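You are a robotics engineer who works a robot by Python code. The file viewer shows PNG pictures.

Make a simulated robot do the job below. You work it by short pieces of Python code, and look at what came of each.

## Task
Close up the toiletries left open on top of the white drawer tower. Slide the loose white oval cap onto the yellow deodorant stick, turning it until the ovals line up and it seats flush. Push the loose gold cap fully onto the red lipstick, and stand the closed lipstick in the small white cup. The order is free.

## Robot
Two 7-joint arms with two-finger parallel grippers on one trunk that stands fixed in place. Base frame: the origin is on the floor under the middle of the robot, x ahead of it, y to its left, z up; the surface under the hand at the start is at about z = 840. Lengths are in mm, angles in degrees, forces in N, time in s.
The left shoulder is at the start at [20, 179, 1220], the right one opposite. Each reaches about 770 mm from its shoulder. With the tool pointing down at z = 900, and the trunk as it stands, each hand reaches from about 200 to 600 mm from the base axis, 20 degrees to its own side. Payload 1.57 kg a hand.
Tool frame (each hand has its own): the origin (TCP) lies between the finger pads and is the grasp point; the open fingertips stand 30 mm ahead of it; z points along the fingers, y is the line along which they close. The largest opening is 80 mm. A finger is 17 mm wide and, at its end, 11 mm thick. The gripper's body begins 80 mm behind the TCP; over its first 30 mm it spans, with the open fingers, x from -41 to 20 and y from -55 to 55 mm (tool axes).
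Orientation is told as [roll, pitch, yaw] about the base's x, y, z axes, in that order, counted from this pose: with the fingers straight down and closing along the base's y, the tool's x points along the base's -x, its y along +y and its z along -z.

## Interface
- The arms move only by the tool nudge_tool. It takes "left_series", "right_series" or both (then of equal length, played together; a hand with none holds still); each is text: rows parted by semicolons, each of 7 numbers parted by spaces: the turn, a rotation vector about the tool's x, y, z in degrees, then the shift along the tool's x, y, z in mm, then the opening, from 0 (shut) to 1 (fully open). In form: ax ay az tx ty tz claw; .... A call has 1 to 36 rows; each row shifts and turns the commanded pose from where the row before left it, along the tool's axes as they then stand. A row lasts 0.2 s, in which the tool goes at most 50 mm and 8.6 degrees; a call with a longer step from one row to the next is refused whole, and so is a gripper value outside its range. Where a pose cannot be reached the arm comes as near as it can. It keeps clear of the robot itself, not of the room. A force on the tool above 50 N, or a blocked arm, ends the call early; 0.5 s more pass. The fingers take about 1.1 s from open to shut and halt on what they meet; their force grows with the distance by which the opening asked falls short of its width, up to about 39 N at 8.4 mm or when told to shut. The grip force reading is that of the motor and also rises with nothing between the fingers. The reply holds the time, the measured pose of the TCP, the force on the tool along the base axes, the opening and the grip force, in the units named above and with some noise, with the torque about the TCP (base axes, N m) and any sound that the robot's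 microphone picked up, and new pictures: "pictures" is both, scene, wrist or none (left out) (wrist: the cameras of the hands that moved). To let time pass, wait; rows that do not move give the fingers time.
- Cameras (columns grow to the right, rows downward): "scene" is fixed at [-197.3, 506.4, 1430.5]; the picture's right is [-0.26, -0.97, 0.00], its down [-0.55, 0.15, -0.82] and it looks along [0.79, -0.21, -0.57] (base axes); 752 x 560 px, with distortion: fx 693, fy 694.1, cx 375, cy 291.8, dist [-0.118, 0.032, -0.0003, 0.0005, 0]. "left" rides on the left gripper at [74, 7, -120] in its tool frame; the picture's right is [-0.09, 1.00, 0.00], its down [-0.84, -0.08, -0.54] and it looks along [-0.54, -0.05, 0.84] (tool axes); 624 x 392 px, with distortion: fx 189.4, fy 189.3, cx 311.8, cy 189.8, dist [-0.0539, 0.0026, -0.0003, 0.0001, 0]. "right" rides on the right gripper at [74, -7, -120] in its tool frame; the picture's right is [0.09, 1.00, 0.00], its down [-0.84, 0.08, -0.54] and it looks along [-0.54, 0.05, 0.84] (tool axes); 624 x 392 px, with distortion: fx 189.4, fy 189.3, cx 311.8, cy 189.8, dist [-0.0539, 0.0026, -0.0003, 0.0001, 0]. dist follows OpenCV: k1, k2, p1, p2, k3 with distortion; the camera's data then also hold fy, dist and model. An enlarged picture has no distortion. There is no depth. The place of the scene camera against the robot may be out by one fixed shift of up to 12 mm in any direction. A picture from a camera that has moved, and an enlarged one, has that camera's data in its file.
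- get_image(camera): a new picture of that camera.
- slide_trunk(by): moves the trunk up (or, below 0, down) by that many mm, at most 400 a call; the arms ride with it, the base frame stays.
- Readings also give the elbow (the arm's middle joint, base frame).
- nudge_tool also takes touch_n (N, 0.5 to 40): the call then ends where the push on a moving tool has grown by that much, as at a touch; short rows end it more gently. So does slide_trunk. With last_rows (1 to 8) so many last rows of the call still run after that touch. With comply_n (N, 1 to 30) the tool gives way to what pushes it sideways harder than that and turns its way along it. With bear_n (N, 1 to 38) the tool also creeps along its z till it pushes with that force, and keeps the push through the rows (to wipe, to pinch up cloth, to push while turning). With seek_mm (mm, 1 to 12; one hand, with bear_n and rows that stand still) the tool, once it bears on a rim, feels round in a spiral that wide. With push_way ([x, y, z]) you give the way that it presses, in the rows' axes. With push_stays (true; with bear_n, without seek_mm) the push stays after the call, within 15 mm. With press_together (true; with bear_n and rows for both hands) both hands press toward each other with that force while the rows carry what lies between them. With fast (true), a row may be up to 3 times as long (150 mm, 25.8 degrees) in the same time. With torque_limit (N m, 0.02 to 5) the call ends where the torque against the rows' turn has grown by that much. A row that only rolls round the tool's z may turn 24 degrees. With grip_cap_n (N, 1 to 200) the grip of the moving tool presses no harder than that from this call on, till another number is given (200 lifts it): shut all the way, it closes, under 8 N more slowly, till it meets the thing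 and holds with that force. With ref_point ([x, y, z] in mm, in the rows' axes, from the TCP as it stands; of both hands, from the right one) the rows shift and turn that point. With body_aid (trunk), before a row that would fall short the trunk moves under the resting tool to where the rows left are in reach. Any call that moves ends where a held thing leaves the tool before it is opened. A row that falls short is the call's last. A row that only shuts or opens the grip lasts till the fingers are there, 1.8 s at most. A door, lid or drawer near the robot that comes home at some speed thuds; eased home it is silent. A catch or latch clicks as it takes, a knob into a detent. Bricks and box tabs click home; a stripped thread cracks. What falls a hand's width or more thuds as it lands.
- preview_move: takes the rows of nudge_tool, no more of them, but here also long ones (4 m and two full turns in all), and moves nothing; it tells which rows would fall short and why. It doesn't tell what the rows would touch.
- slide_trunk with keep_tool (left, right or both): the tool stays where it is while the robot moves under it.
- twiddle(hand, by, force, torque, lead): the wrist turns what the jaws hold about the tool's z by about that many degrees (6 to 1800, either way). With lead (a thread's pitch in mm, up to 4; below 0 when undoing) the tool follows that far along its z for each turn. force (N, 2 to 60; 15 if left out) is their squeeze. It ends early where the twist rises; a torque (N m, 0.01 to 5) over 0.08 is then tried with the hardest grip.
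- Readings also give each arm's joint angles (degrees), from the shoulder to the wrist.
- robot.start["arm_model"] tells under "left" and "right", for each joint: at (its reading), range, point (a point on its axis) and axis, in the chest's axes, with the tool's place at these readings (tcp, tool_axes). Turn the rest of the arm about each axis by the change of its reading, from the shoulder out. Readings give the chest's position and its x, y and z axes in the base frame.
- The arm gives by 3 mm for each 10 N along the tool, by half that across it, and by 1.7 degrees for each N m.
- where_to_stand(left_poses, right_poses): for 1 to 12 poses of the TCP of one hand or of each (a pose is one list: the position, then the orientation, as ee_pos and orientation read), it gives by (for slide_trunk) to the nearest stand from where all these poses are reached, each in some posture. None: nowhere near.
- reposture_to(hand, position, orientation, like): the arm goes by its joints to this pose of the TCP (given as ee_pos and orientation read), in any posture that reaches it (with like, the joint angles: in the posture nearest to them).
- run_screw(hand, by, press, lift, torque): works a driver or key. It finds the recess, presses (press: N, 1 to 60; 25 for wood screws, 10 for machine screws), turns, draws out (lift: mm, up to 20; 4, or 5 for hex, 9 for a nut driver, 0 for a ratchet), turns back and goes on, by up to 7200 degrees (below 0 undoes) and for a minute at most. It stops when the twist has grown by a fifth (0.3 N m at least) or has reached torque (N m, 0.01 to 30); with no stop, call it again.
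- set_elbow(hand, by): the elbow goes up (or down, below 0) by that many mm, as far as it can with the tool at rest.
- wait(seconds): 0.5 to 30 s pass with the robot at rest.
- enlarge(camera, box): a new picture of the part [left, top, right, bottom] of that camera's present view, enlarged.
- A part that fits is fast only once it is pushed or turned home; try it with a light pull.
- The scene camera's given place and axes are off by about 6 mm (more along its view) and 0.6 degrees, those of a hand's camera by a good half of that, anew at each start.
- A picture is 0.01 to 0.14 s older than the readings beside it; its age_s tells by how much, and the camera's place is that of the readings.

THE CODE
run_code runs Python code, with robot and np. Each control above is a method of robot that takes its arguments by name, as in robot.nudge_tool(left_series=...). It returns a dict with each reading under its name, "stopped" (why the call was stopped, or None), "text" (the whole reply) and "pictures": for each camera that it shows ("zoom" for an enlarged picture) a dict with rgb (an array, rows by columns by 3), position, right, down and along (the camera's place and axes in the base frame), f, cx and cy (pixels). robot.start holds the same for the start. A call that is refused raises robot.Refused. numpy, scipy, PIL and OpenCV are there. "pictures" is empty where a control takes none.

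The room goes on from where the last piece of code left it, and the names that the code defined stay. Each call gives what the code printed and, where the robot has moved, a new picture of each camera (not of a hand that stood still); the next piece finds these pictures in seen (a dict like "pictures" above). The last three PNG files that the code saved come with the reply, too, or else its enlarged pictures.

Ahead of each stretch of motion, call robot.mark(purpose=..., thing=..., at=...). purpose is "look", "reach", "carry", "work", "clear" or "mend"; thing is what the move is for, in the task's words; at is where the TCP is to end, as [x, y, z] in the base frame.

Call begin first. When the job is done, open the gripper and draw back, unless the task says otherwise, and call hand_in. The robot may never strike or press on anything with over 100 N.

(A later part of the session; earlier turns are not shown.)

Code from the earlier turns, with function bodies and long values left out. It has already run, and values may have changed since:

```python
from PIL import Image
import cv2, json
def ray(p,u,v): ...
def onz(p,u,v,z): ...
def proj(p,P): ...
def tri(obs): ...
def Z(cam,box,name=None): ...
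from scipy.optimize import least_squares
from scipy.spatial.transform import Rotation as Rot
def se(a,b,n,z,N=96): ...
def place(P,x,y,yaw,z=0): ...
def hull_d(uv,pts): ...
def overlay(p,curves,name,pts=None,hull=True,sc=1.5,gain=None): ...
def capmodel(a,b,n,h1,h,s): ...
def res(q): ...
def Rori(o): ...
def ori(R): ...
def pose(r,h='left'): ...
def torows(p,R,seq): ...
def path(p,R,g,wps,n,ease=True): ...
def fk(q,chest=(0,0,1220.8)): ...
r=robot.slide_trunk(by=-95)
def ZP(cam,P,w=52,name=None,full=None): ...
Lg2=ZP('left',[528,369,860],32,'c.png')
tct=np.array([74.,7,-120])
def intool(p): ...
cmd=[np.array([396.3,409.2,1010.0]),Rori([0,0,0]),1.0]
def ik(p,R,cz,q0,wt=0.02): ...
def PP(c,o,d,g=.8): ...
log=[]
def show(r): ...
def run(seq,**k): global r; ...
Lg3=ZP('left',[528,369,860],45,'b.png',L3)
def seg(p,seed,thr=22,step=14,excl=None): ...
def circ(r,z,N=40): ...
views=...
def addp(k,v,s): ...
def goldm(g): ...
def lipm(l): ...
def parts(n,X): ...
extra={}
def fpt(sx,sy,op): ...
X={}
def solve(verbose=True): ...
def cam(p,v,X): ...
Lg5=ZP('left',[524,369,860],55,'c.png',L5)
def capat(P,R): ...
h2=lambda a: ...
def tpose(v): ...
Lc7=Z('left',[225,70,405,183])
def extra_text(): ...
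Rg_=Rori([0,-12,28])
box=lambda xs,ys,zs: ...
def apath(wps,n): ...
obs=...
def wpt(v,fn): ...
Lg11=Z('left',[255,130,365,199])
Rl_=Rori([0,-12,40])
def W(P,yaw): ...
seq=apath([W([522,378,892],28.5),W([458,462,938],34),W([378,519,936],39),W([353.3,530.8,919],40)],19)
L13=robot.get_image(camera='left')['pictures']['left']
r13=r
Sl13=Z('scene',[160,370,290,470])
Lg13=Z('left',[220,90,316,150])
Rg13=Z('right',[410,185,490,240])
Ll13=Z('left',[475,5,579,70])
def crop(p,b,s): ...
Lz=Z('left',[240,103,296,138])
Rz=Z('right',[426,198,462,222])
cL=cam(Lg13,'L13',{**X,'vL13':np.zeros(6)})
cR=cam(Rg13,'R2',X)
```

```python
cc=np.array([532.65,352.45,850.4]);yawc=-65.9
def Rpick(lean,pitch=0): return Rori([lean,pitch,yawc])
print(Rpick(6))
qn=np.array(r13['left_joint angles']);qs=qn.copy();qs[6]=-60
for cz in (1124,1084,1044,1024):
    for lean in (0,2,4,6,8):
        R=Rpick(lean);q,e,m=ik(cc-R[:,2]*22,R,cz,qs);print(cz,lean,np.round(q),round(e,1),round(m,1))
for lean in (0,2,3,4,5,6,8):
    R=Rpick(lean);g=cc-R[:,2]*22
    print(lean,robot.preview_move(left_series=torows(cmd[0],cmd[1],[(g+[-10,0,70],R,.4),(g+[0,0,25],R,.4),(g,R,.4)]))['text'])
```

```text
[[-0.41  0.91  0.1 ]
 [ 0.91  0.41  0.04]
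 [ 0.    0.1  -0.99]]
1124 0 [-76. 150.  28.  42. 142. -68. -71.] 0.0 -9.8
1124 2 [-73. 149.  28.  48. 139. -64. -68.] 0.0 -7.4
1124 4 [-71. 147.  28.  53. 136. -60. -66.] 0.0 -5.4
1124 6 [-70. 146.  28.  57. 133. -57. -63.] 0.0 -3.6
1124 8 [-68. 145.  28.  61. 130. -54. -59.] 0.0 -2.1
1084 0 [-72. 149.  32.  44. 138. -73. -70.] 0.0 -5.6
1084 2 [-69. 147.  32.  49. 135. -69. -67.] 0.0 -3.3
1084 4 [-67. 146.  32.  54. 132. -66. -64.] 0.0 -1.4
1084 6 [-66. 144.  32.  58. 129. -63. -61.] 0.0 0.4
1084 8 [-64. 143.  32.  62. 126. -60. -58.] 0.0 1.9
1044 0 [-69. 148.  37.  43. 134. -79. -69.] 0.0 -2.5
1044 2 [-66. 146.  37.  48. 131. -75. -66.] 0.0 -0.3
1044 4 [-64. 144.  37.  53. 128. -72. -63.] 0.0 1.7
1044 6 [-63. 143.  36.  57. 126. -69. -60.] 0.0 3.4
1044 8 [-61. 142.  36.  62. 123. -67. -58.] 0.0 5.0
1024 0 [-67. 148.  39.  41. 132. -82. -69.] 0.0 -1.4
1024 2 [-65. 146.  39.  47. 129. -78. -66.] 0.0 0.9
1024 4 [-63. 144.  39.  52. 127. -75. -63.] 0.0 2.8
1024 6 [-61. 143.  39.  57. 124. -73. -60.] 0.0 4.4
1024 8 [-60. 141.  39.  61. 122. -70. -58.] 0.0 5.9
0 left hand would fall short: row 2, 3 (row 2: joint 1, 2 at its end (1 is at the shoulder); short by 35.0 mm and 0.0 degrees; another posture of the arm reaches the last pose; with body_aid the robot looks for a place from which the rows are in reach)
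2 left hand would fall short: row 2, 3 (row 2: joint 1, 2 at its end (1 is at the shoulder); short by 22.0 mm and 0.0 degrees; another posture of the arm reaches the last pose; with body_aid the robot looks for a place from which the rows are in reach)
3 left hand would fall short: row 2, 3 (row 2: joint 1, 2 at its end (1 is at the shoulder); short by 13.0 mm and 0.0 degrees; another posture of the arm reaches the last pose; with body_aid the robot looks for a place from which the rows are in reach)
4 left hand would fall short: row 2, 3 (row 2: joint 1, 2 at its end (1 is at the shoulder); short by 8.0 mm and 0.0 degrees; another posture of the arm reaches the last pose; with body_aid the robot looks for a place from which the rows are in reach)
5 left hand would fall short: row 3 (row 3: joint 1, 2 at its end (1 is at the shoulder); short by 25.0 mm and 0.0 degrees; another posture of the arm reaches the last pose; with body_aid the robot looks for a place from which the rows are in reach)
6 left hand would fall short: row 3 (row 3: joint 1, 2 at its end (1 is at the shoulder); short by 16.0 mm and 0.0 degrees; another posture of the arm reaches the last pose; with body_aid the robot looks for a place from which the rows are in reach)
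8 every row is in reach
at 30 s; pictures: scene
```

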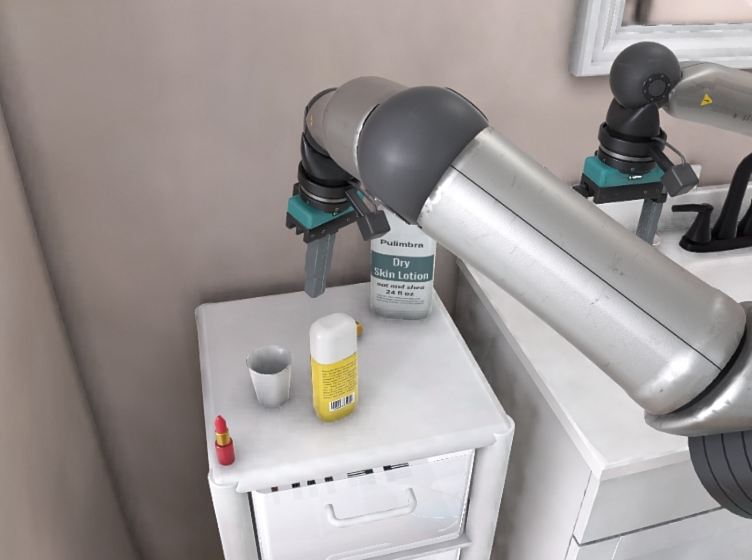

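```python
def Rh(psi,roll=0): return Rori([0,-90,psi])@Rot.from_euler('z',roll,degrees=True).as_matrix()
def CP(c,R,g=0,d=22): return (np.array(c,float)-R[:,2]*d,R,g)
def prev(sq,dz=0): return robot.preview_move(left_series=torows(cmd[0],cmd[1],[(a+[0,0,dz],b,c) for a,b,c in sq]))['text']
for dz in (65,80):
  for lean in (0,2,3,4):
    R=Rpick(lean);print(dz,lean,prev([CP(cc+[0,0,25],R),CP(cc,R)],dz))
R=Rpick(4)
for psi in (-15,0,15,30,45):
    base=[CP(cc+[0,0,25],R),CP(cc,R),CP(cc+[-10,10,70],R),CP([480,450,990],Rori([0,-25,-45])),CP([400,510,980],Rori([0,-60,(psi-25)/2])),CP([353,531,945],Rh(psi)),CP([353,531,887],Rh(psi)),CP([353,531,960],Rh(psi))]
    print(psi,prev(base,65))
    for s in (1,-1):
        print('   flip',s,prev(base+[CP([353,531,960],Rh(psi,s*a)) for a in (60,120,180)]+[CP([353,531,887],Rh(psi,s*180))],65))
```

```text
65 0 left hand would fall short: row 1, 2 (row 1: joint 1, 2 at its end (1 is at the shoulder); short by 3.0 mm and 3.0 degrees; another posture of the arm reaches the last pose; with body_aid the robot looks for a place from which the rows are in reach)
65 2 every row is in reach
65 3 every row is in reach
65 4 every row is in reach
80 0 left hand would fall short: row 2 (row 2: joint 1, 2 at its end (1 is at the shoulder); short by 13.0 mm and 1.0 degrees; another posture of the arm reaches the last pose; with body_aid the robot looks for a place from which the rows are in reach)
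80 2 every row is in reach
80 3 every row is in reach
80 4 every row is in reach
-15 every row is in reach
   flip 1 left hand would fall short: row 10, 11, 12 (row 10: joint 7 at its end (1 is at the shoulder); short by 1.0 mm and 3.0 degrees; another posture of the arm reaches the last pose; with body_aid the robot looks for a place from which the rows are in reach)
   flip -1 every row is in reach
0 every row is in reach
   flip 1 left hand would fall short: row 11, 12 (row 11: joint 7 at its end (1 is at the shoulder); short by 2.0 mm and 53.0 degrees; another posture of the arm reaches the last pose; with body_aid the robot looks for a place from which the rows are in reach)
   flip -1 every row is in reach
15 every row is in reach
   flip 1 every row is in reach
   flip -1 every row is in reach
30 every row is in reach
   flip 1 every row is in reach
   flip -1 every row is in reach
45 every row is in reach
   flip 1 every row is in reach
   flip -1 left hand would fall short: row 12 (row 12: the arm would meet the robot's body; short by 74.0 mm and 0.0 degrees; another posture of the arm reaches the last pose; with body_aid the robot looks for a place from which the rows are in reach)
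at 30 s; pictures: scene
```

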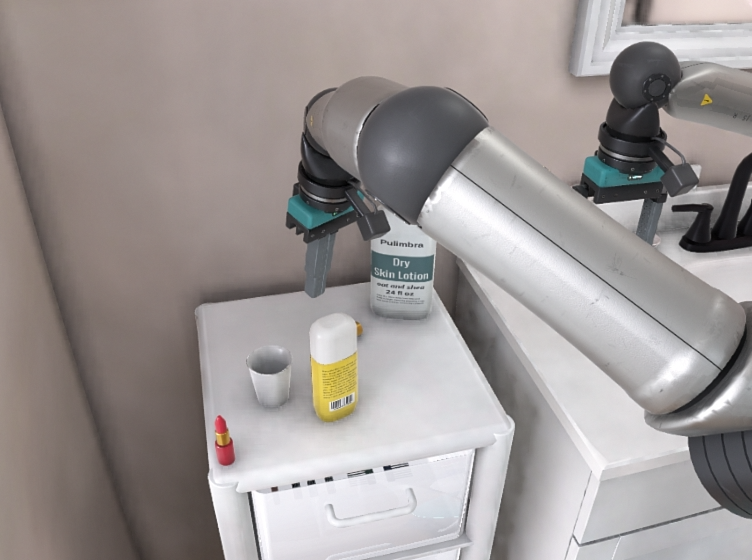

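```python
def run(seq,**k):
    global r
    r=robot.nudge_tool(left_series=torows(cmd[0],cmd[1],seq),**k)
    if r['stopped'] is None: cmd[:]=[np.array(seq[-1][0],float),seq[-1][1],seq[-1][2]]
    else: cmd[:]=[*pose(r),seq[-1][2]]
    log.append((list(cmd),r));show(r);extra_text();return r
Rp=Rpick(3);gk=cc-Rp[:,2]*22.5
robot.mark(purpose='mend',thing='gold cap lying on its side',at=list(gk))
seq=apath([([518,374,971],Rori([3,-7,-20]),.3),(gk+[0,0,98],Rp,.42)],14);print(len(seq))
print(robot.preview_move(left_series=torows(cmd[0],cmd[1],seq))['text'])
run(seq)
if r['stopped'] is None and np.linalg.norm(np.array(r['left_ee_pos'])-cmd[0])<4:
    L14=robot.get_image(camera='left')['pictures']['left'];r14=r;c14=list(cmd)
    Lg14=ZP('left',cc,40,'a.png',L14)
    r=robot.slide_trunk(by=-68);cmd[0]=cmd[0]-[0,0,68];show(r)
    L15=robot.get_image(camera='left')['pictures']['left'];r15=r;c15=list(cmd);print(L15['position'],cmd[0]+cmd[1]@tct)
    Lg15=Z('left',[255,122,365,191]);overlay(Lg15,[],'b.png',sc=2)
    Rg15=Z('right',[410,185,500,248]);overlay(Rg15,[],'c.png',sc=2)
```

```text
17
every row is in reach
None | t 33.9 pos [531.9, 352.0, 970.8] cmd [531.58 351.97 970.87] ori [2.7, 0.2, -65.9] F [1.5, -0.6, 0.8] T [-0.04, -0.03, 0.02] open 33.6 0.0 q [-66.1, 143.9, 44.4, 49.2, 123.5, -78.7, -63.2] chest [-0.4, 0.5, 1124.2]
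["left joints allow a turn about the tool's z of: [110.0, -230.0]"]
None | t 35.3 pos [531.0, 351.9, 903.4] cmd [531.58 351.97 902.87] ori [2.9, 0.2, -65.9] F [0.9, -0.2, -0.6] T [0.01, 0.01, -0.01] open 33.6 0.0 q [-65.2, 144.2, 42.7, 49.4, 124.9, -78.3, -63.5] chest [-0.3, 0.1, 1054.3]
[ 501.3  420.3 1023.8] [ 502.01  419.81 1023.07]
at 35 s; pictures: scene, right, left, a.png, b.png, c.png
```

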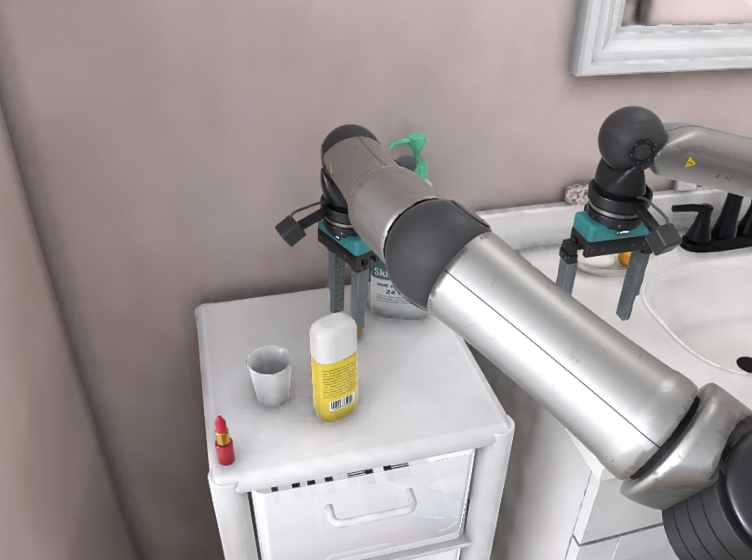

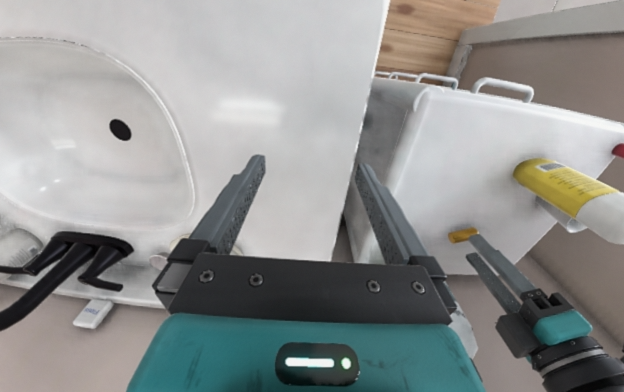

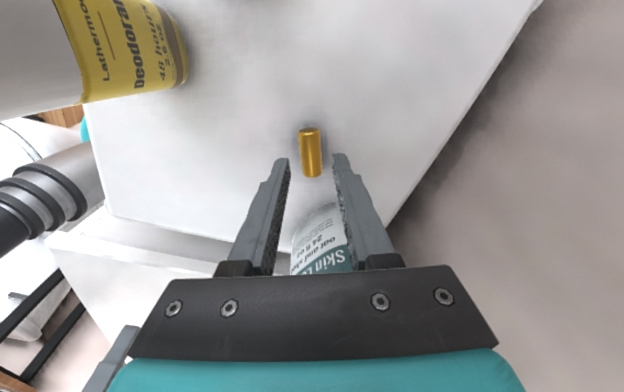

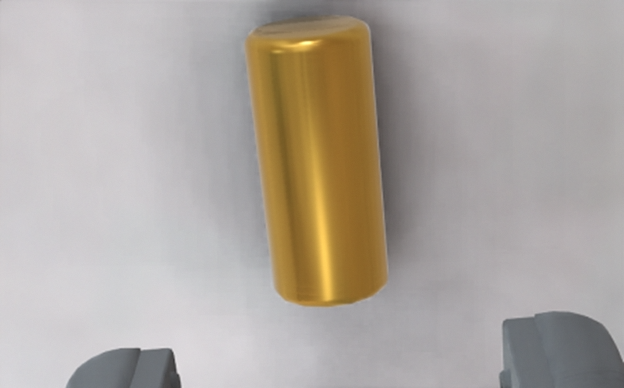

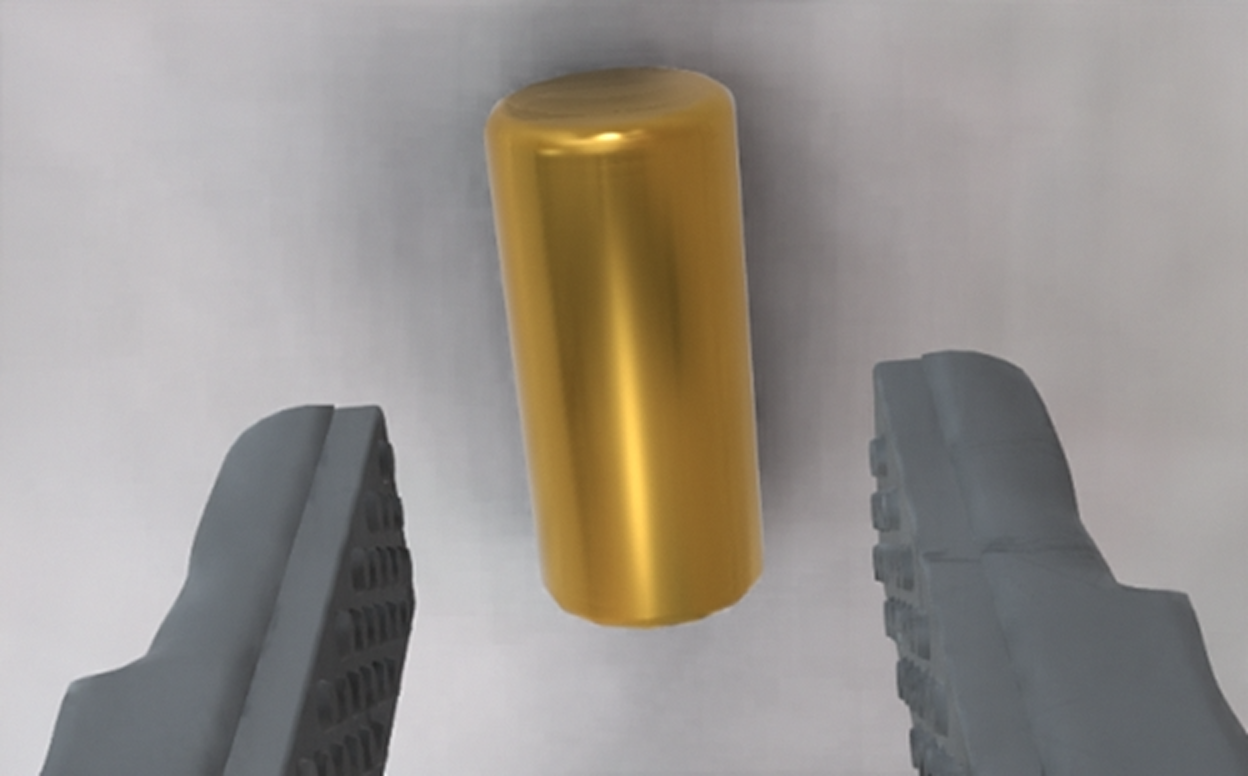

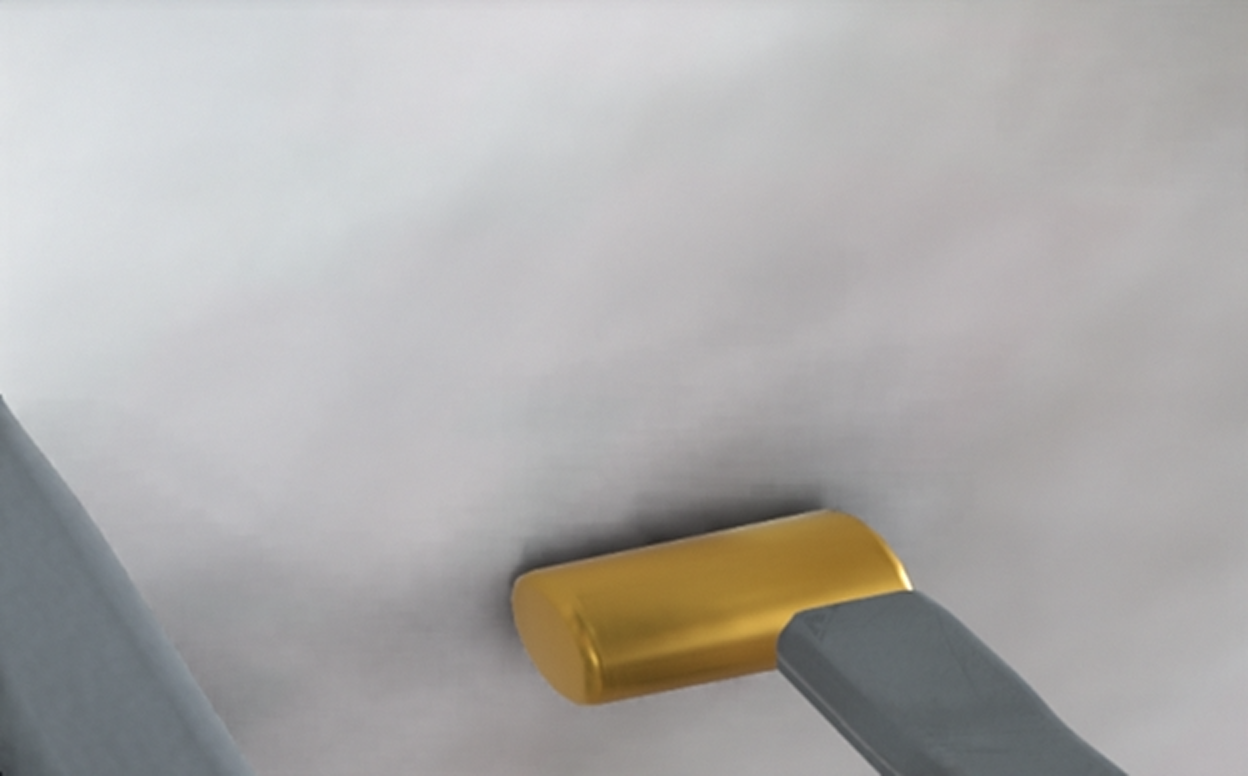

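```python
def Zavg(cam_,box,n=4):
    ps=[Z(cam_,box) for i in range(n)];p=dict(ps[0]);p['rgb']=np.mean([q['rgb'] for q in ps],0).astype(np.uint8);return p
La=Z('left',[292,160,332,185]);Lb=Z('left',[290,121,330,146]);print(La['f'],Lb['f'])
overlay(La,[],'a.png',sc=2);overlay(Lb,[],'b.png',sc=2)
Ra_=Z('right',[440,224,475,248]);overlay(Ra_,[],'c.png',sc=2);print(Ra_['f'])
```

```text
2179.5 2179.5
2179.5
at 35 s; pictures: a.png, b.png, c.png
```

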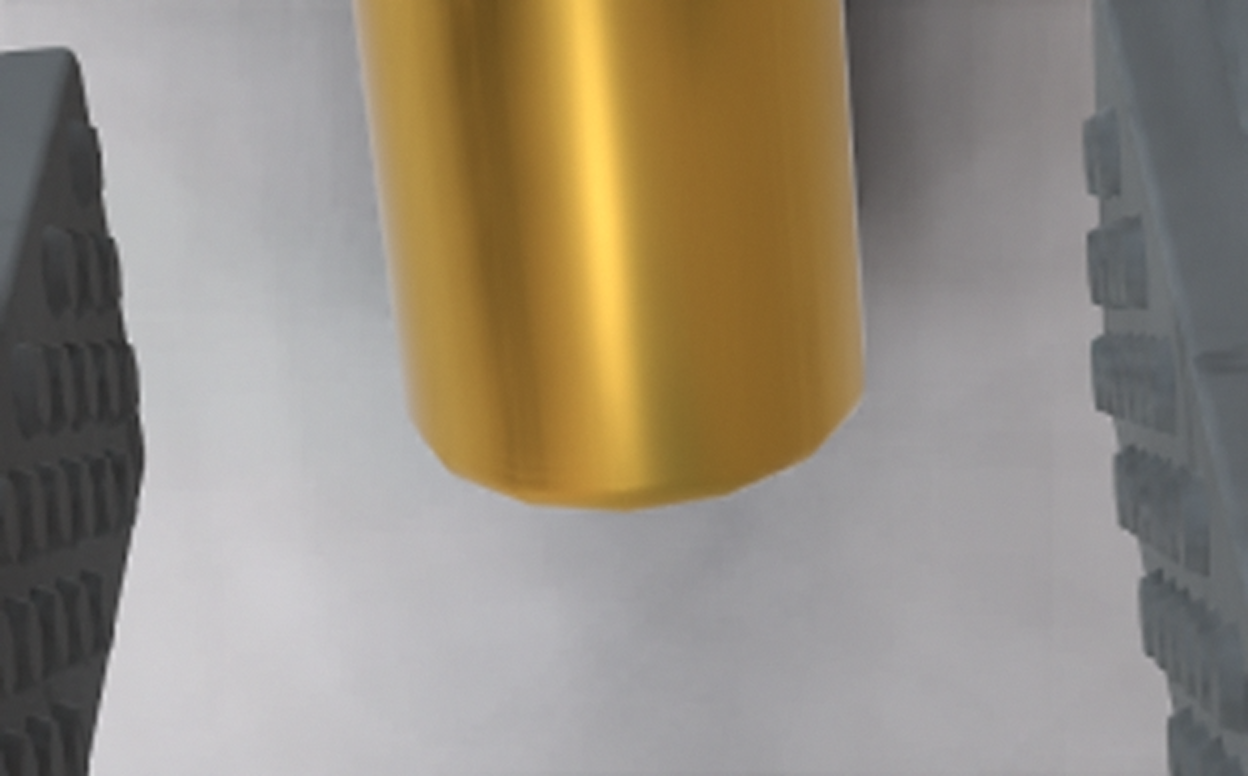

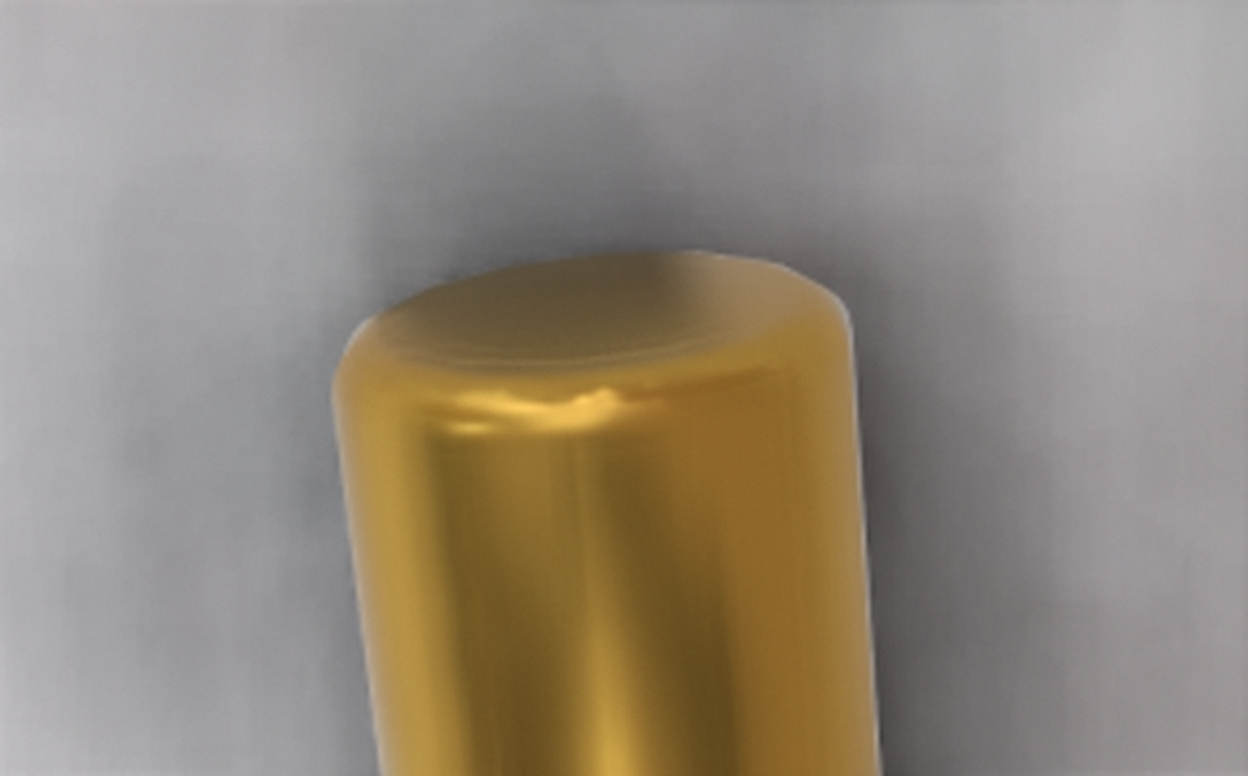

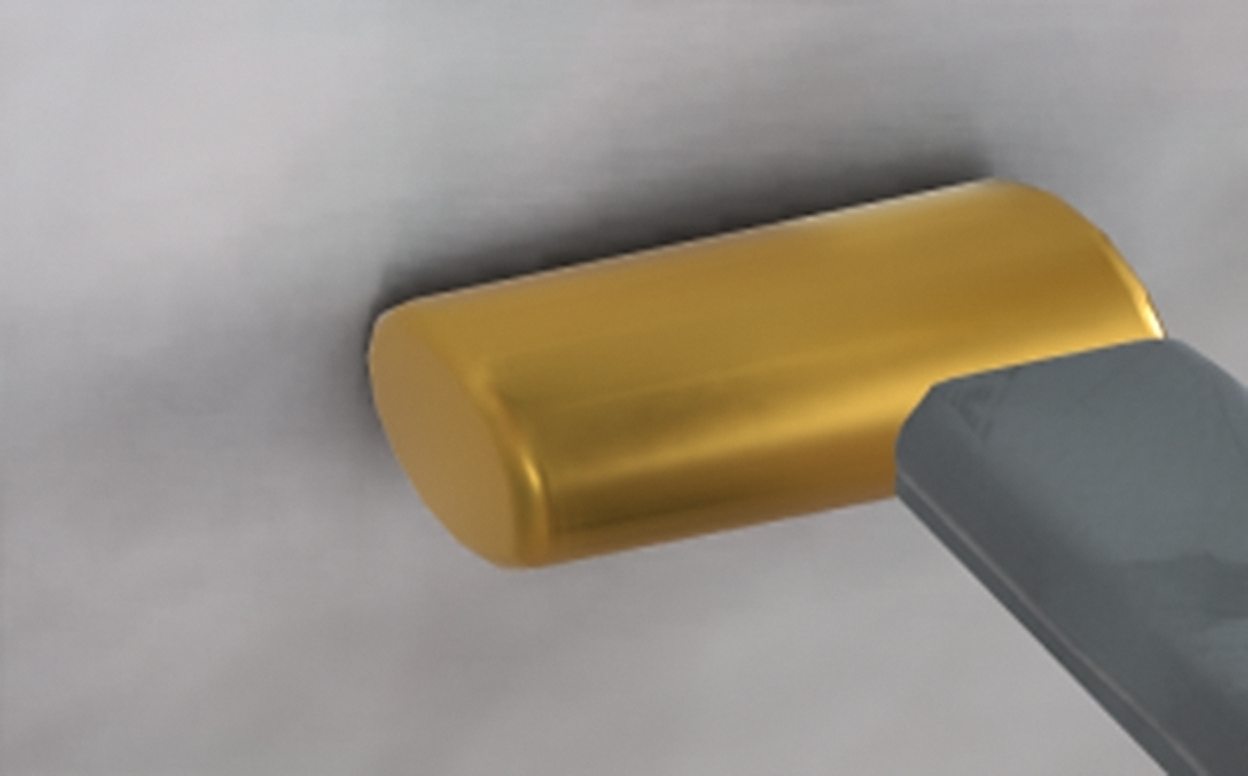

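```python
Image.fromarray(crop(Lg5,(135,220,365,360),5)).save('a2.png')
Image.fromarray(crop(Lg11,(220,20,400,310),4)).save('b2.png')
Image.fromarray(np.hstack([crop(Lg2,(235,80,395,330),4),crop(Lc7,(540,138,624,263),8)])).save('c2.png')
```

```text
at 35 s; pictures: a2.png, b2.png, c2.png
```

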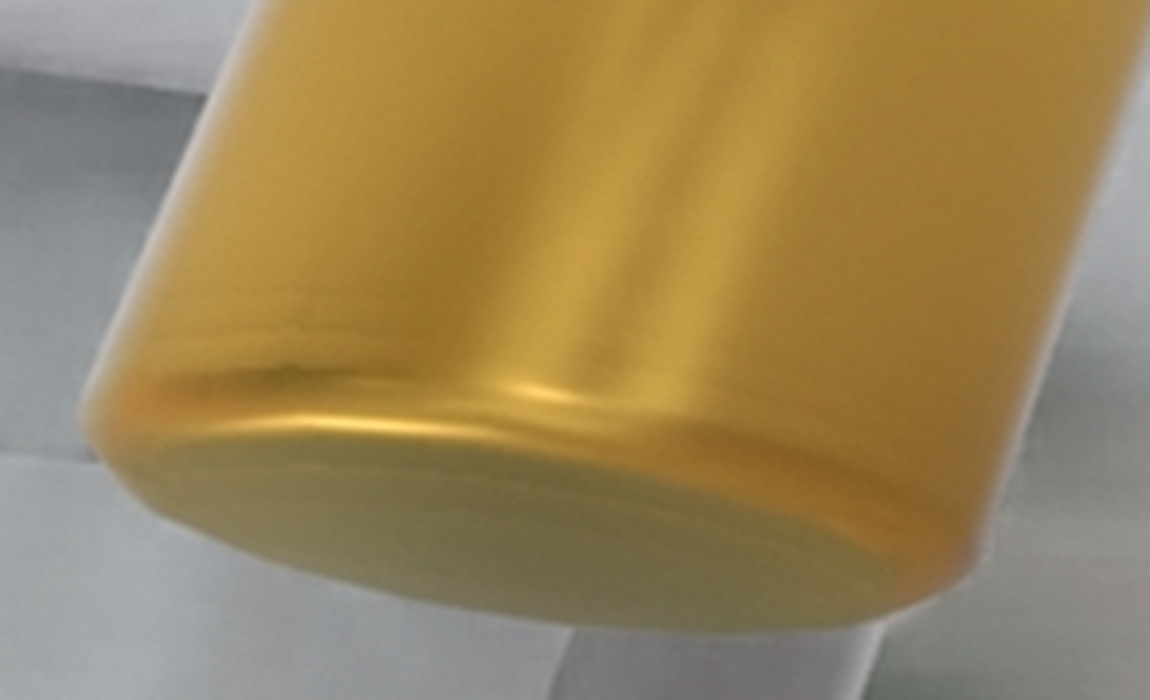

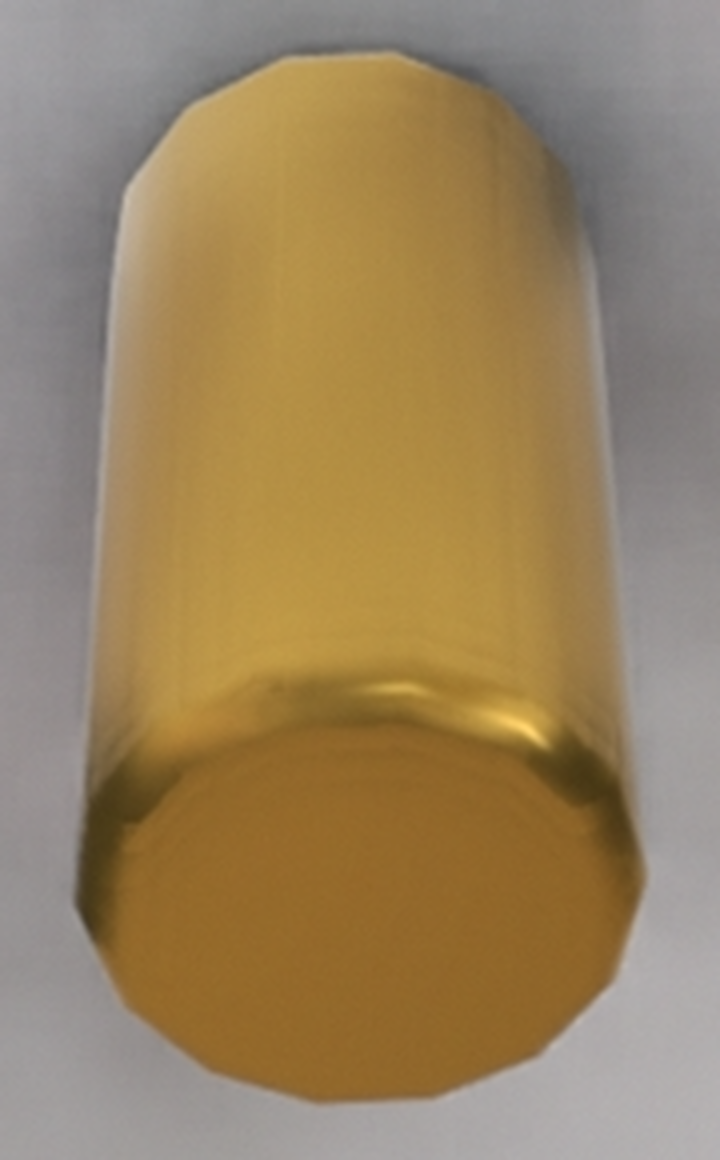

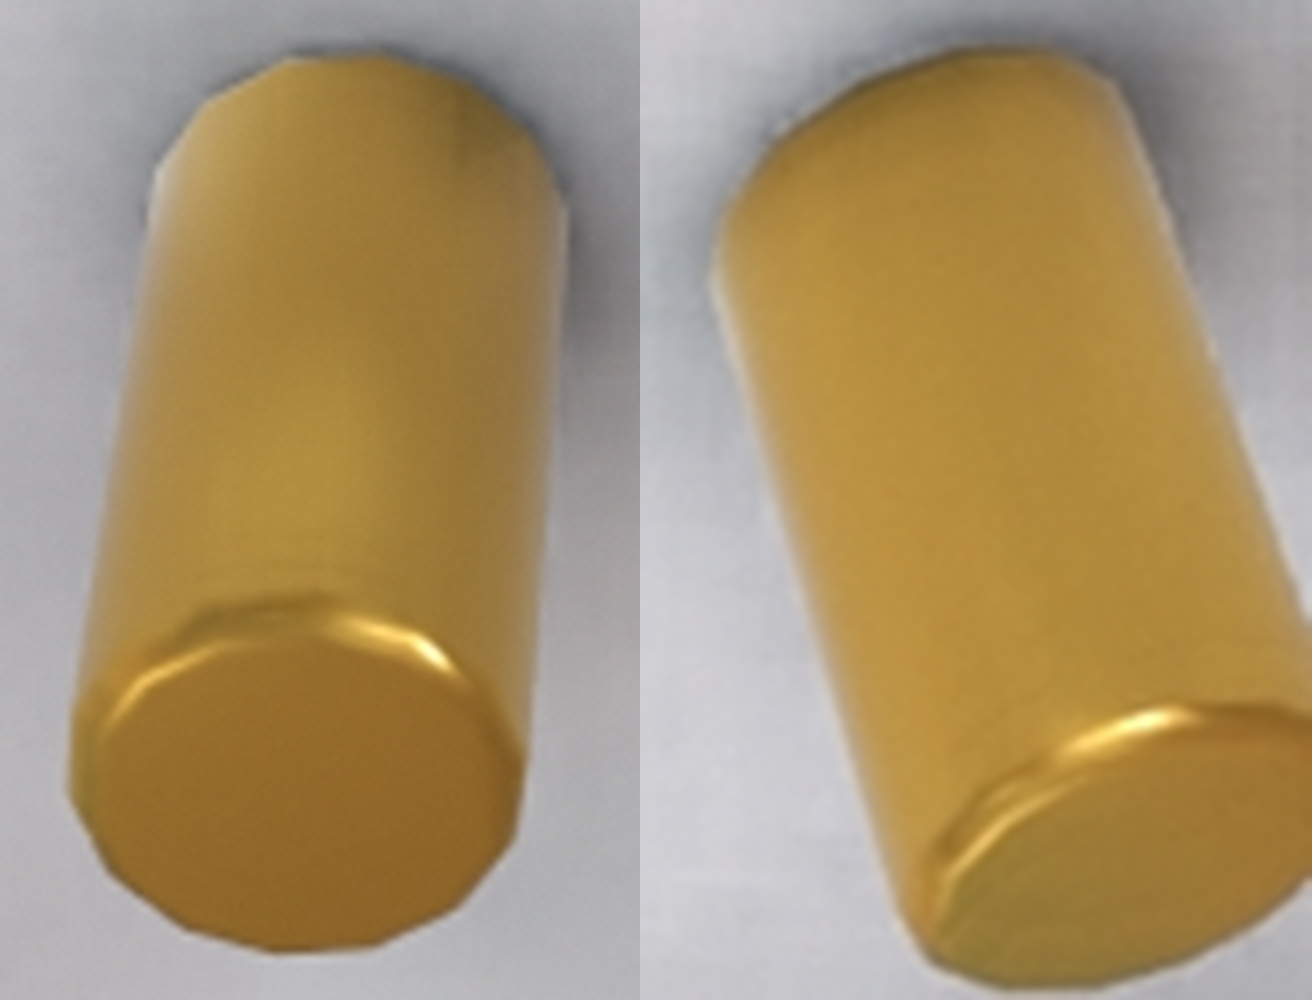

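```python
def gsym(R=9.87,H=42.,b=1.5):
    return np.vstack([circ(R-b*(1-np.cos(t)),s*(H/2-b+b*np.sin(t))) for s in (1,-1) for t in np.radians([0,45,90])])
def goldm(g): return gsym(g[2],g[3])+[0,0,g[3]/2]
views['L15']=('L',np.array([531.2,352.0,903.2]),Rori([2.9,.2,-65.9]));addp('vL15',np.zeros(6),[.06]*3+[.6]*3)
views['L14']=('L',np.array([531.6,352.0,970.8]),Rori([2.75,.2,-65.9]));addp('vL14',np.zeros(6),[.06]*3+[.6]*3)
addp('ly',[532.6,352.4,10,-65.9,0],[5,5,.4,5,.5])
extra['ly']=lambda X:[gsym(*X['gold'][2:])@Rot.from_euler('yz',[90+X['ly'][4],X['ly'][3]],degrees=True).as_matrix().T+X['ly'][:3]+[0,0,X['z0'][0]]]
obs+=[(Lg15,'L15','ly',h2([(485,135),(493,108),(520,90),(580,73),(650,66),(700,72),(728,88),(736,105),(749,330),(763,570),(748,594),(690,621),(645,628),(595,624),(562,609),(543,580),(514,350)])),
(Lg14,'L14','ly',[(246,42),(255,29),(290,19),(340,16),(362,20),(370,30),(379,150),(388,280),(375,294),(335,305),(295,304),(275,290),(260,160)]),
(Lg13,'L13','ly',h2([(400,290),(600,290),(825,291),(845,305),(857,400),(855,490),(838,514),(620,514),(412,510),(385,478),(367,400),(368,335),(380,303)])),
(Rg13,'R2','ly',h2([(325,327),(470,292),(610,261),(635,266),(665,295),(686,345),(684,375),(670,388),(520,423),(372,457),(345,441),(315,400),(307,355)]))]
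solve();p15,R15=tpose('L15');print(p15,p15-cmd[0])
```

```text
mL [ 0.05  0.02 -0.1  -6.92 -0.22  7.72] +- [0.07 0.08 0.08 0.33 0.23 0.61]
mR [ 0.05 -0.27  0.17 -2.71  0.05  1.31] +- [0.11 0.09 0.11 1.07 0.97 1.13]
mS [-0.69  0.19  0.3   1.66  2.98  4.35] +- [0.11 0.09 0.11 3.74 1.55 3.28]
vL0 [-0.01  0.01  0.01  0.05  0.25 -0.74] +- [0.04 0.04 0.03 0.32 0.33 0.48]
vL2 [ 0.    0.   -0.01 -0.2   0.34  0.13] +- [0.04 0.04 0.03 0.28 0.28 0.33]
vL3 [-0.01  0.    0.01  0.15 -0.24  0.01] +- [0.04 0.04 0.04 0.33 0.3  0.3 ]
vR0 [-0.01  0.01  0.01 -0.26 -0.02 -0.19] +- [0.04 0.04 0.04 0.45 0.42 0.44]
vR2 [ 0.01 -0.01 -0.01  0.23  0.03  0.21] +- [0.04 0.04 0.04 0.44 0.42 0.44]
z0 [839.96] +- [0.57]
gold [527.19 369.74   9.91  42.71] +- [0.34 0.31 0.05 0.16]
lip [353.16 531.02   9.42  29.61   7.17  46.4    5.75  59.3    1.84  67.87] +- [0.4  0.39 0.06 0.47 0.09 0.44]
cup [442.29 465.79  27.4   59.98  19.08] +- [0.35 0.27 0.09 0.29 0.2 ]
cap [537.19 499.75  -0.65  25.72  17.99   2.98  31.25  43.07   0.55] +- [0.42 0.32 0.47 0.21 0.1  0.08]
deo [402.28 395.8  -71.47  26.17  18.52   3.    90.83  20.93  14.24] +- [0.33 0.28 0.44 0.13 0.13 0.07]
fin [ 8.14  1.19 29.76] +- [0.08 0.14 0.59]
fL [0.07] +- [0.2]
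fR [0.65] +- [0.28]
fS [0.33] +- [0.63]
vL5 [ 0.    0.    0.    0.03  0.16 -0.15] +- [0.06 0.06 0.06 0.38 0.33 0.35]
vL6 [-0.01 -0.03  0.   -0.23  0.36  0.47] +- [0.06 0.06 0.06 0.31 0.44 0.46]
hcap [11.05  0.02 36.62  0.07  0.09  0.09] +- [0.48 0.25 0.81 0.51 0.85 0.73]
floor [16.77  2.57] +- [0.32 0.8 ]
vL10 [-0.01 -0.   -0.   -0.05 -0.65 -0.2 ] +- [0.06 0.06 0.06 0.29 0.36 0.37]
vL13 [ 0.01  0.01 -0.01 -0.12  0.28 -0.27] +- [0.08 0.08 0.08 0.43 0.43 0.62]
vL15 [-0.01 -0.    0.    0.13 -0.62  0.61] +- [0.06 0.06 0.06 0.34 0.41 0.54]
vL14 [-0.   -0.01  0.    0.3  -0.14  0.06] +- [0.06 0.06 0.06 0.36 0.4  0.51]
ly [533.21 353.24   9.67 -66.04  -0.07] +- [0.37 0.36 0.32 0.27 0.42]
[('S', 'lip', 1.7), ('L0', 'lip', 2.5), ('R0', 'lip', 1.1), ('L2', 'lip', 2.8), ('R2', 'lip', 1.6), ('S', 'cap', 0.6), ('R0', 'cap', 0.9), ('L0', 'cap', 0.5), ('L3', 'cap', 0.5), ('S', 'sh', 2.3), ('S', 'nk', 1.1), ('L0', 'sh', 1.0), ('L0', 'nk', 2.5), ('R0', 'sh', 1.2), ('R0', 'nk', 1.7), ('L2', 'sh', 0.9), ('L2', 'nk', 1.2), ('S', 'rim', 0.8), ('L3', 'rim', 1.1), ('L3', 'cup', 0.9), ('L2', 'rim', 2.7), ('L2', 'cup', 1.1), ('L5', 'cap', 0.5), ('L6', 'sh', 1.2), ('L6', 'nk', 1.0), ('L6', 'rim', 0.6), ('T', 'hcap', 0.5), ('L3', 'floor', 1.0), ('L2', 'floor', 2.0), ('L0', 'floor', 0.6), ('L0', 'gold', 0.6), ('L2', 'gold', 0.9), ('L3', 'gold', 0.9), ('R0', 'gold', 0.7), ('L6', 'gold', 0.7), ('R2', 'gold', 1.1), ('L10', 'gold', 0.5), ('L15', 'ly', 0.4), ('L14', 'ly', 0.5), ('L13', 'ly', 0.6), ('R2', 'ly', 0.6)]
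[-0.1   0.22  0.28 -0.62 -0.41  1.26  0.52 -0.56  0.33  1.01 -0.54  0.18
 -0.02 -1.05  0.63  0.64  0.51  0.31  1.3  -1.02  0.44  0.9  -1.56 -0.4
  0.52  0.73 -0.67  0.03 -0.8  -0.96  0.08  0.72 -1.   -0.54  0.24  0.16]
[531.33 351.38 903.81] [-0.24 -0.59  0.94]
at 35 s; pictures: none, as the robot has not moved
```

```python
gk=np.array([532.35,353.3,871.4])
robot.mark(purpose='mend',thing='gold cap lying on its side',at=list(gk))
seq=path(*cmd,[(gk,Rp,.37)],8)
print(robot.preview_move(left_series=torows(cmd[0],cmd[1],seq))['text'])
run(seq,touch_n=4)
Lg16=Z('left',[250,135,374,213],'a.png')
if r['stopped'] is None and np.linalg.norm(np.array(r['left_ee_pos'])-gk)<3.5:
    run([(gk,Rp,0)],grip_cap_n=12)
r17=r
Lg17=Z('left',[250,135,374,213]);overlay(Lg17,[],'b.png',sc=2)
Rg17=Z('right',[425,205,505,260]);overlay(Rg17,[],'c.png',sc=1.5)
```

```text
every row is in reach
None | t 37.2 pos [532.4, 352.1, 870.9] cmd [532.35 353.3  871.4 ] ori [2.8, 0.1, -65.9] F [1.4, 0.0, 3.0] T [-0.07, 0.03, 0.01] open 30.5 0.1 q [-66.9, 145.5, 36.2, 50.1, 130.2, -72.4, -64.9] chest [0.4, 0.3, 1055.0]
["left joints allow a turn about the tool's z of: [100.0, -230.0]"]
None | t 38.6 pos [532.0, 352.2, 870.9] cmd [532.35 353.3  871.4 ] ori [2.7, 0.1, -65.9] F [0.7, 0.3, 0.5] T [-0.02, 0.01, 0.0] open 18.5 9.6 q [-66.8, 145.4, 36.2, 50.2, 130.1, -72.4, -64.8] chest [0.4, 0.4, 1055.0]
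["left joints allow a turn about the tool's z of: [100.0, -230.0]"]
at 39 s; pictures: scene, left, a.png, b.png, c.png
```

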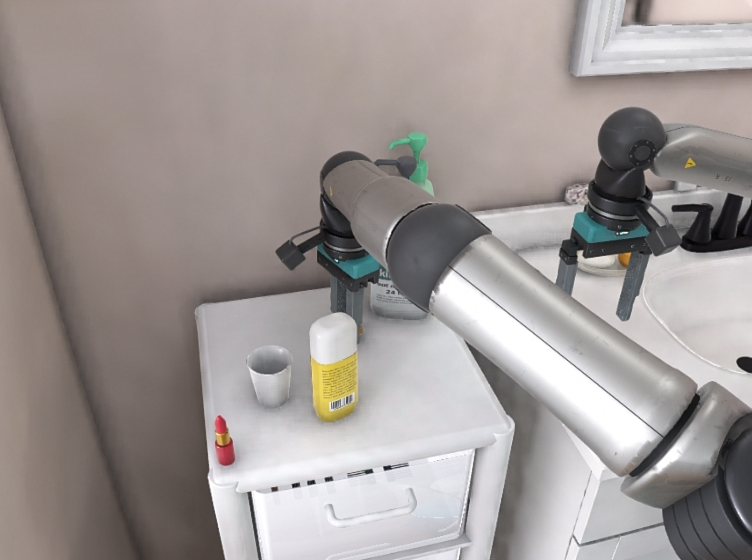

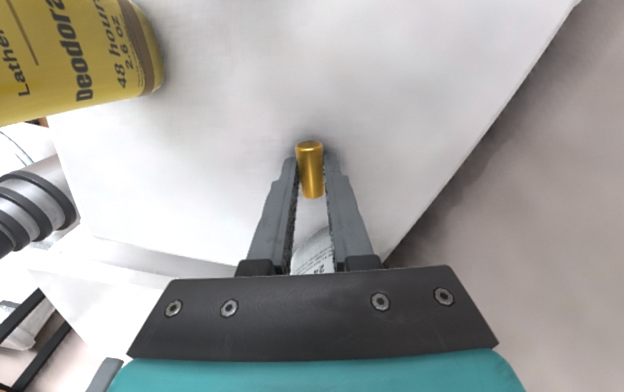

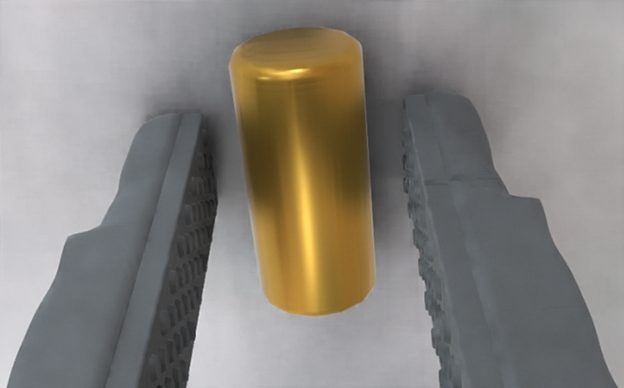

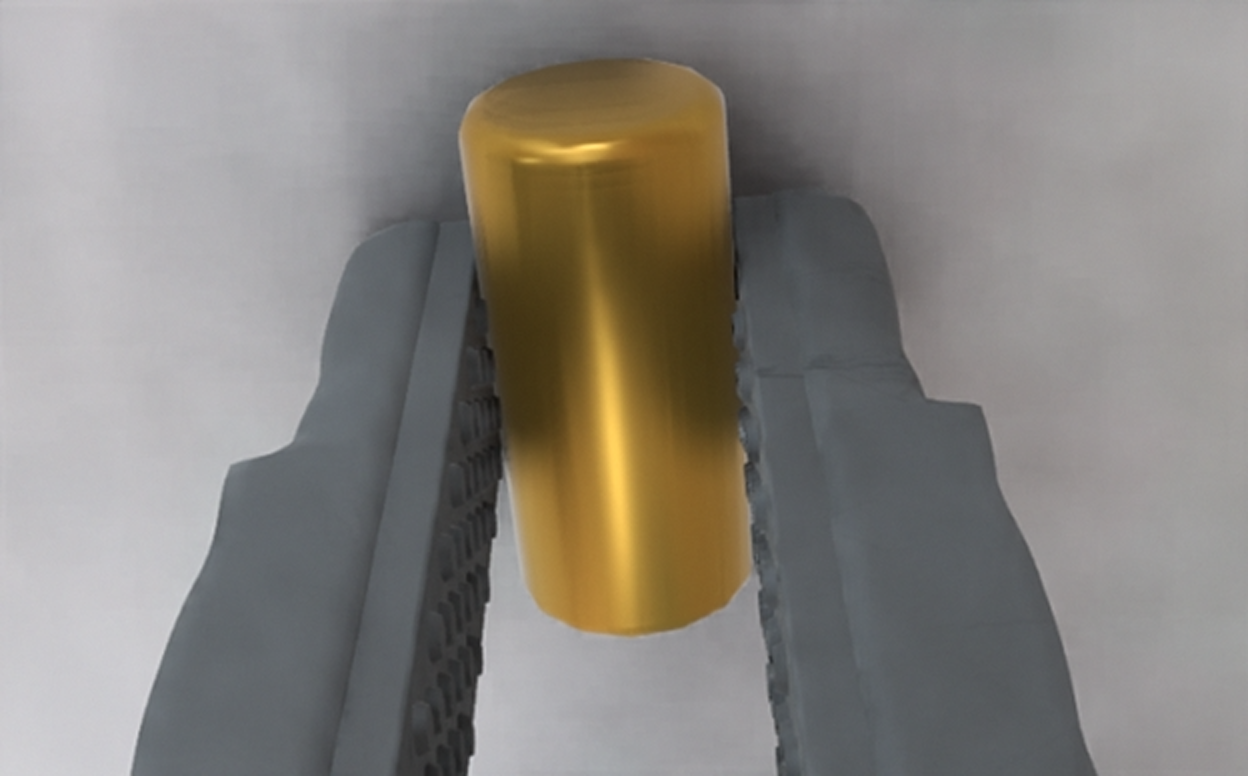

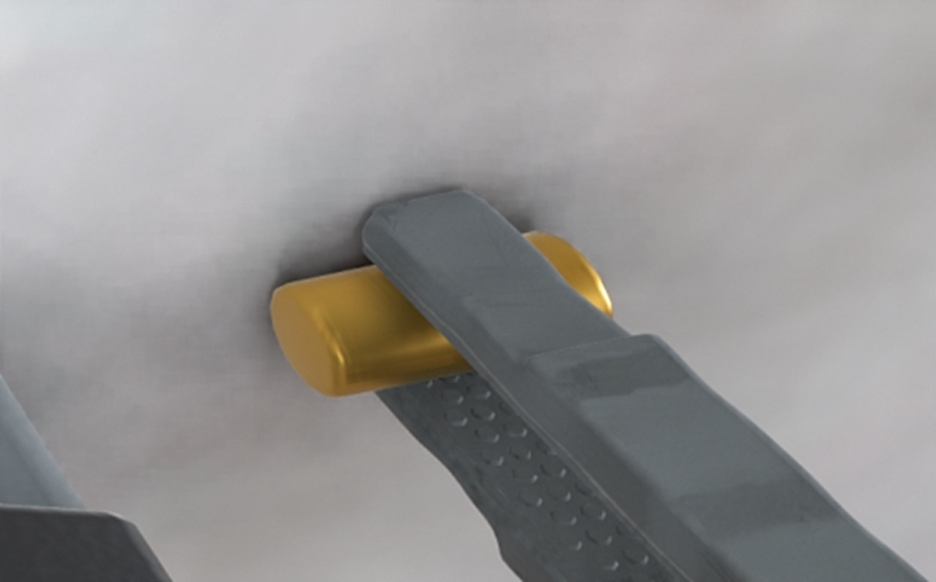

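```python
from scipy.ndimage import map_coordinates, gaussian_filter1d
def edge_line(p,a,b,mode,w=6):
    a=np.array(a,float);b=np.array(b,float);t=(b-a)/np.linalg.norm(b-a);n=np.array([-t[1],t[0]])
    im=p['rgb'].astype(float);ch={'c':im[...,0]-im[...,2],'l':im[...,0]+im[...,1]}[mode]
    S=np.linspace(0.04,0.96,24);o=np.arange(-w,w+.01,.1);E=[]
    for s in S:
        pr=np.mean([map_coordinates(ch,((a+(b-a)*s+t*k)[None]+o[:,None]*n)[:,::-1].T,order=3) for k in (-3,-1,1,3)],0)
        g=np.abs(gaussian_filter1d(pr,6,order=1));E.append(o[np.argmax(g)])
    E=np.array(E);f=least_squares(lambda q:q[0]+q[1]*S-E,[np.median(E),0],loss='cauchy',f_scale=.3)
    return a+n*f.x[0],b+n*(f.x[0]+f.x[1]),np.median(np.abs(f.fun))
views['L16']=('L',np.array([532.2,352.2,871.2]),Rori([2.75,.1,-65.9]))
views['R15']=('R',np.array(Ra_['position']),None)
sets=[('Rz',Rz,'R2',[((295,357),(775,241)),((380,578),(880,462))]),('Rg13',Rg13,'R2',[((330,326),(605,262)),((378,456),(665,389))]),('Ra',Ra_,'R15',[((420,296),(990,180)),((535,569),(890,497))]),('Rg15',Rg15,'R15',[((535,571),(825,511)),((595,705),(770,670))]),
('Lz',Lz,'L13',[((230,196),(950,200)),((255,577),(975,582))]),('Lg15',Lg15,'L15',[((486,140),(542,572)),((736,110),(763,562))]),('Lg14',Lg14,'L14',[((493,95),(548,570)),((741,66),(776,550))])]
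for mode in 'cl':
    N=[]
    for nm,p,v,ls in sets:
        c=cam(p,v,X)
        for a,b in ls:
            a,b,e=edge_line(p,h2(a),h2(b),mode,4);n=np.cross(ray(c,*a)[1],ray(c,*b)[1]);n/=np.linalg.norm(n);n*=np.sign(n[0])
            yaw0=np.degrees(np.arctan2(-n[0],n[1]));print(mode,nm,'yaw if level %.2f'%yaw0,'sens %.2f'%(n[2]/np.hypot(*n[:2])),'res %.2f'%e);N.append(n)
    N=np.array(N);f=least_squares(lambda q:np.degrees(N@[np.cos(q[0]),np.sin(q[0]),q[1]]),[np.radians(-66),0],loss='cauchy',f_scale=.1);print(mode,'yaw, rise toward A',np.degrees(f.x),f.fun)
```

```text
c Rz yaw if level -66.27 sens 1.02 res 0.09
c Rz yaw if level -65.85 sens 1.13 res 0.08
c Rg13 yaw if level -66.41 sens 1.02 res 0.05
c Rg13 yaw if level -65.90 sens 1.12 res 0.03
c Ra yaw if level -66.16 sens 1.32 res 0.15
c Ra yaw if level -65.91 sens 1.47 res 0.06
c Rg15 yaw if level -66.37 sens 1.32 res 0.07
c Rg15 yaw if level -65.85 sens 1.47 res 0.04
c Lz yaw if level -65.87 sens 0.41 res 0.21
c Lz yaw if level -66.02 sens 0.51 res 0.06
c Lg15 yaw if level -65.74 sens -0.05 res 0.07
c Lg15 yaw if level -66.10 sens 0.07 res 0.04
c Lg14 yaw if level -65.91 sens -0.04 res 0.04
c Lg14 yaw if level -66.08 sens 0.04 res 0.05
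c yaw, rise toward A [-66.     0.04] [ 0.21 -0.08  0.31 -0.04  0.13 -0.02  0.25 -0.06 -0.11  0.03 -0.26  0.1
 -0.09  0.08]
l Rz yaw if level -65.95 sens 1.03 res 0.03
l Rz yaw if level -66.16 sens 1.12 res 0.14
l Rg13 yaw if level -65.94 sens 1.03 res 0.03
l Rg13 yaw if level -65.98 sens 1.12 res 0.06
l Ra yaw if level -65.95 sens 1.32 res 0.06
l Ra yaw if level -66.17 sens 1.47 res 0.11
l Rg15 yaw if level -65.92 sens 1.32 res 0.04
l Rg15 yaw if level -65.84 sens 1.47 res 0.00
l Lz yaw if level -66.04 sens 0.41 res 0.19
l Lz yaw if level -65.76 sens 0.51 res 0.08
l Lg15 yaw if level -66.08 sens -0.05 res 0.09
l Lg15 yaw if level -66.05 sens 0.07 res 0.07
l Lg14 yaw if level -66.06 sens -0.04 res 0.10
l Lg14 yaw if level -66.07 sens 0.04 res 0.10
l yaw, rise toward A [-66.06   0.09] [-0.02  0.13 -0.02  0.01  0.    0.13 -0.02 -0.05  0.01 -0.23  0.01 -0.
 -0.01  0.02]
at 39 s; pictures: none, as the robot has not moved
```

```python
robot.mark(purpose='carry',thing='gold cap',at=list(CP([353,531,891],Rh(15))[0]))
run([(gk+np.array([-.15,0,1])*d,Rp,0) for d in (.7,2,3.5,5,6.5,8,9.5,11)])
Lg18=Z('left',[250,135,374,213])
def outline(p,seed,thr=22): return seg(p,seed,thr,1)
o17=outline(Lg17,(300,170));o18=outline(Lg18,(300,170));print(o17.min(0),o17.max(0),o18.min(0),o18.max(0))
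overlay(Lg18,[o17],'a.png',sc=2)
```

```text
None | t 40.6 pos [530.9, 353.3, 881.9] cmd [530.7 353.3 882.4] ori [2.7, 0.2, -65.9] F [-0.5, 1.1, 0.3] T [0.0, -0.02, 0.02] open 18.5 10.5 q [-65.5, 145.3, 36.3, 50.4, 130.0, -73.7, -64.8] chest [0.3, 0.5, 1055.0]
["left joints allow a turn about the tool's z of: [110.0, -230.0]"]
[231.  34.] [372. 317.] [231.  32.] [373. 317.]
at 41 s; pictures: scene, left, a.png
```

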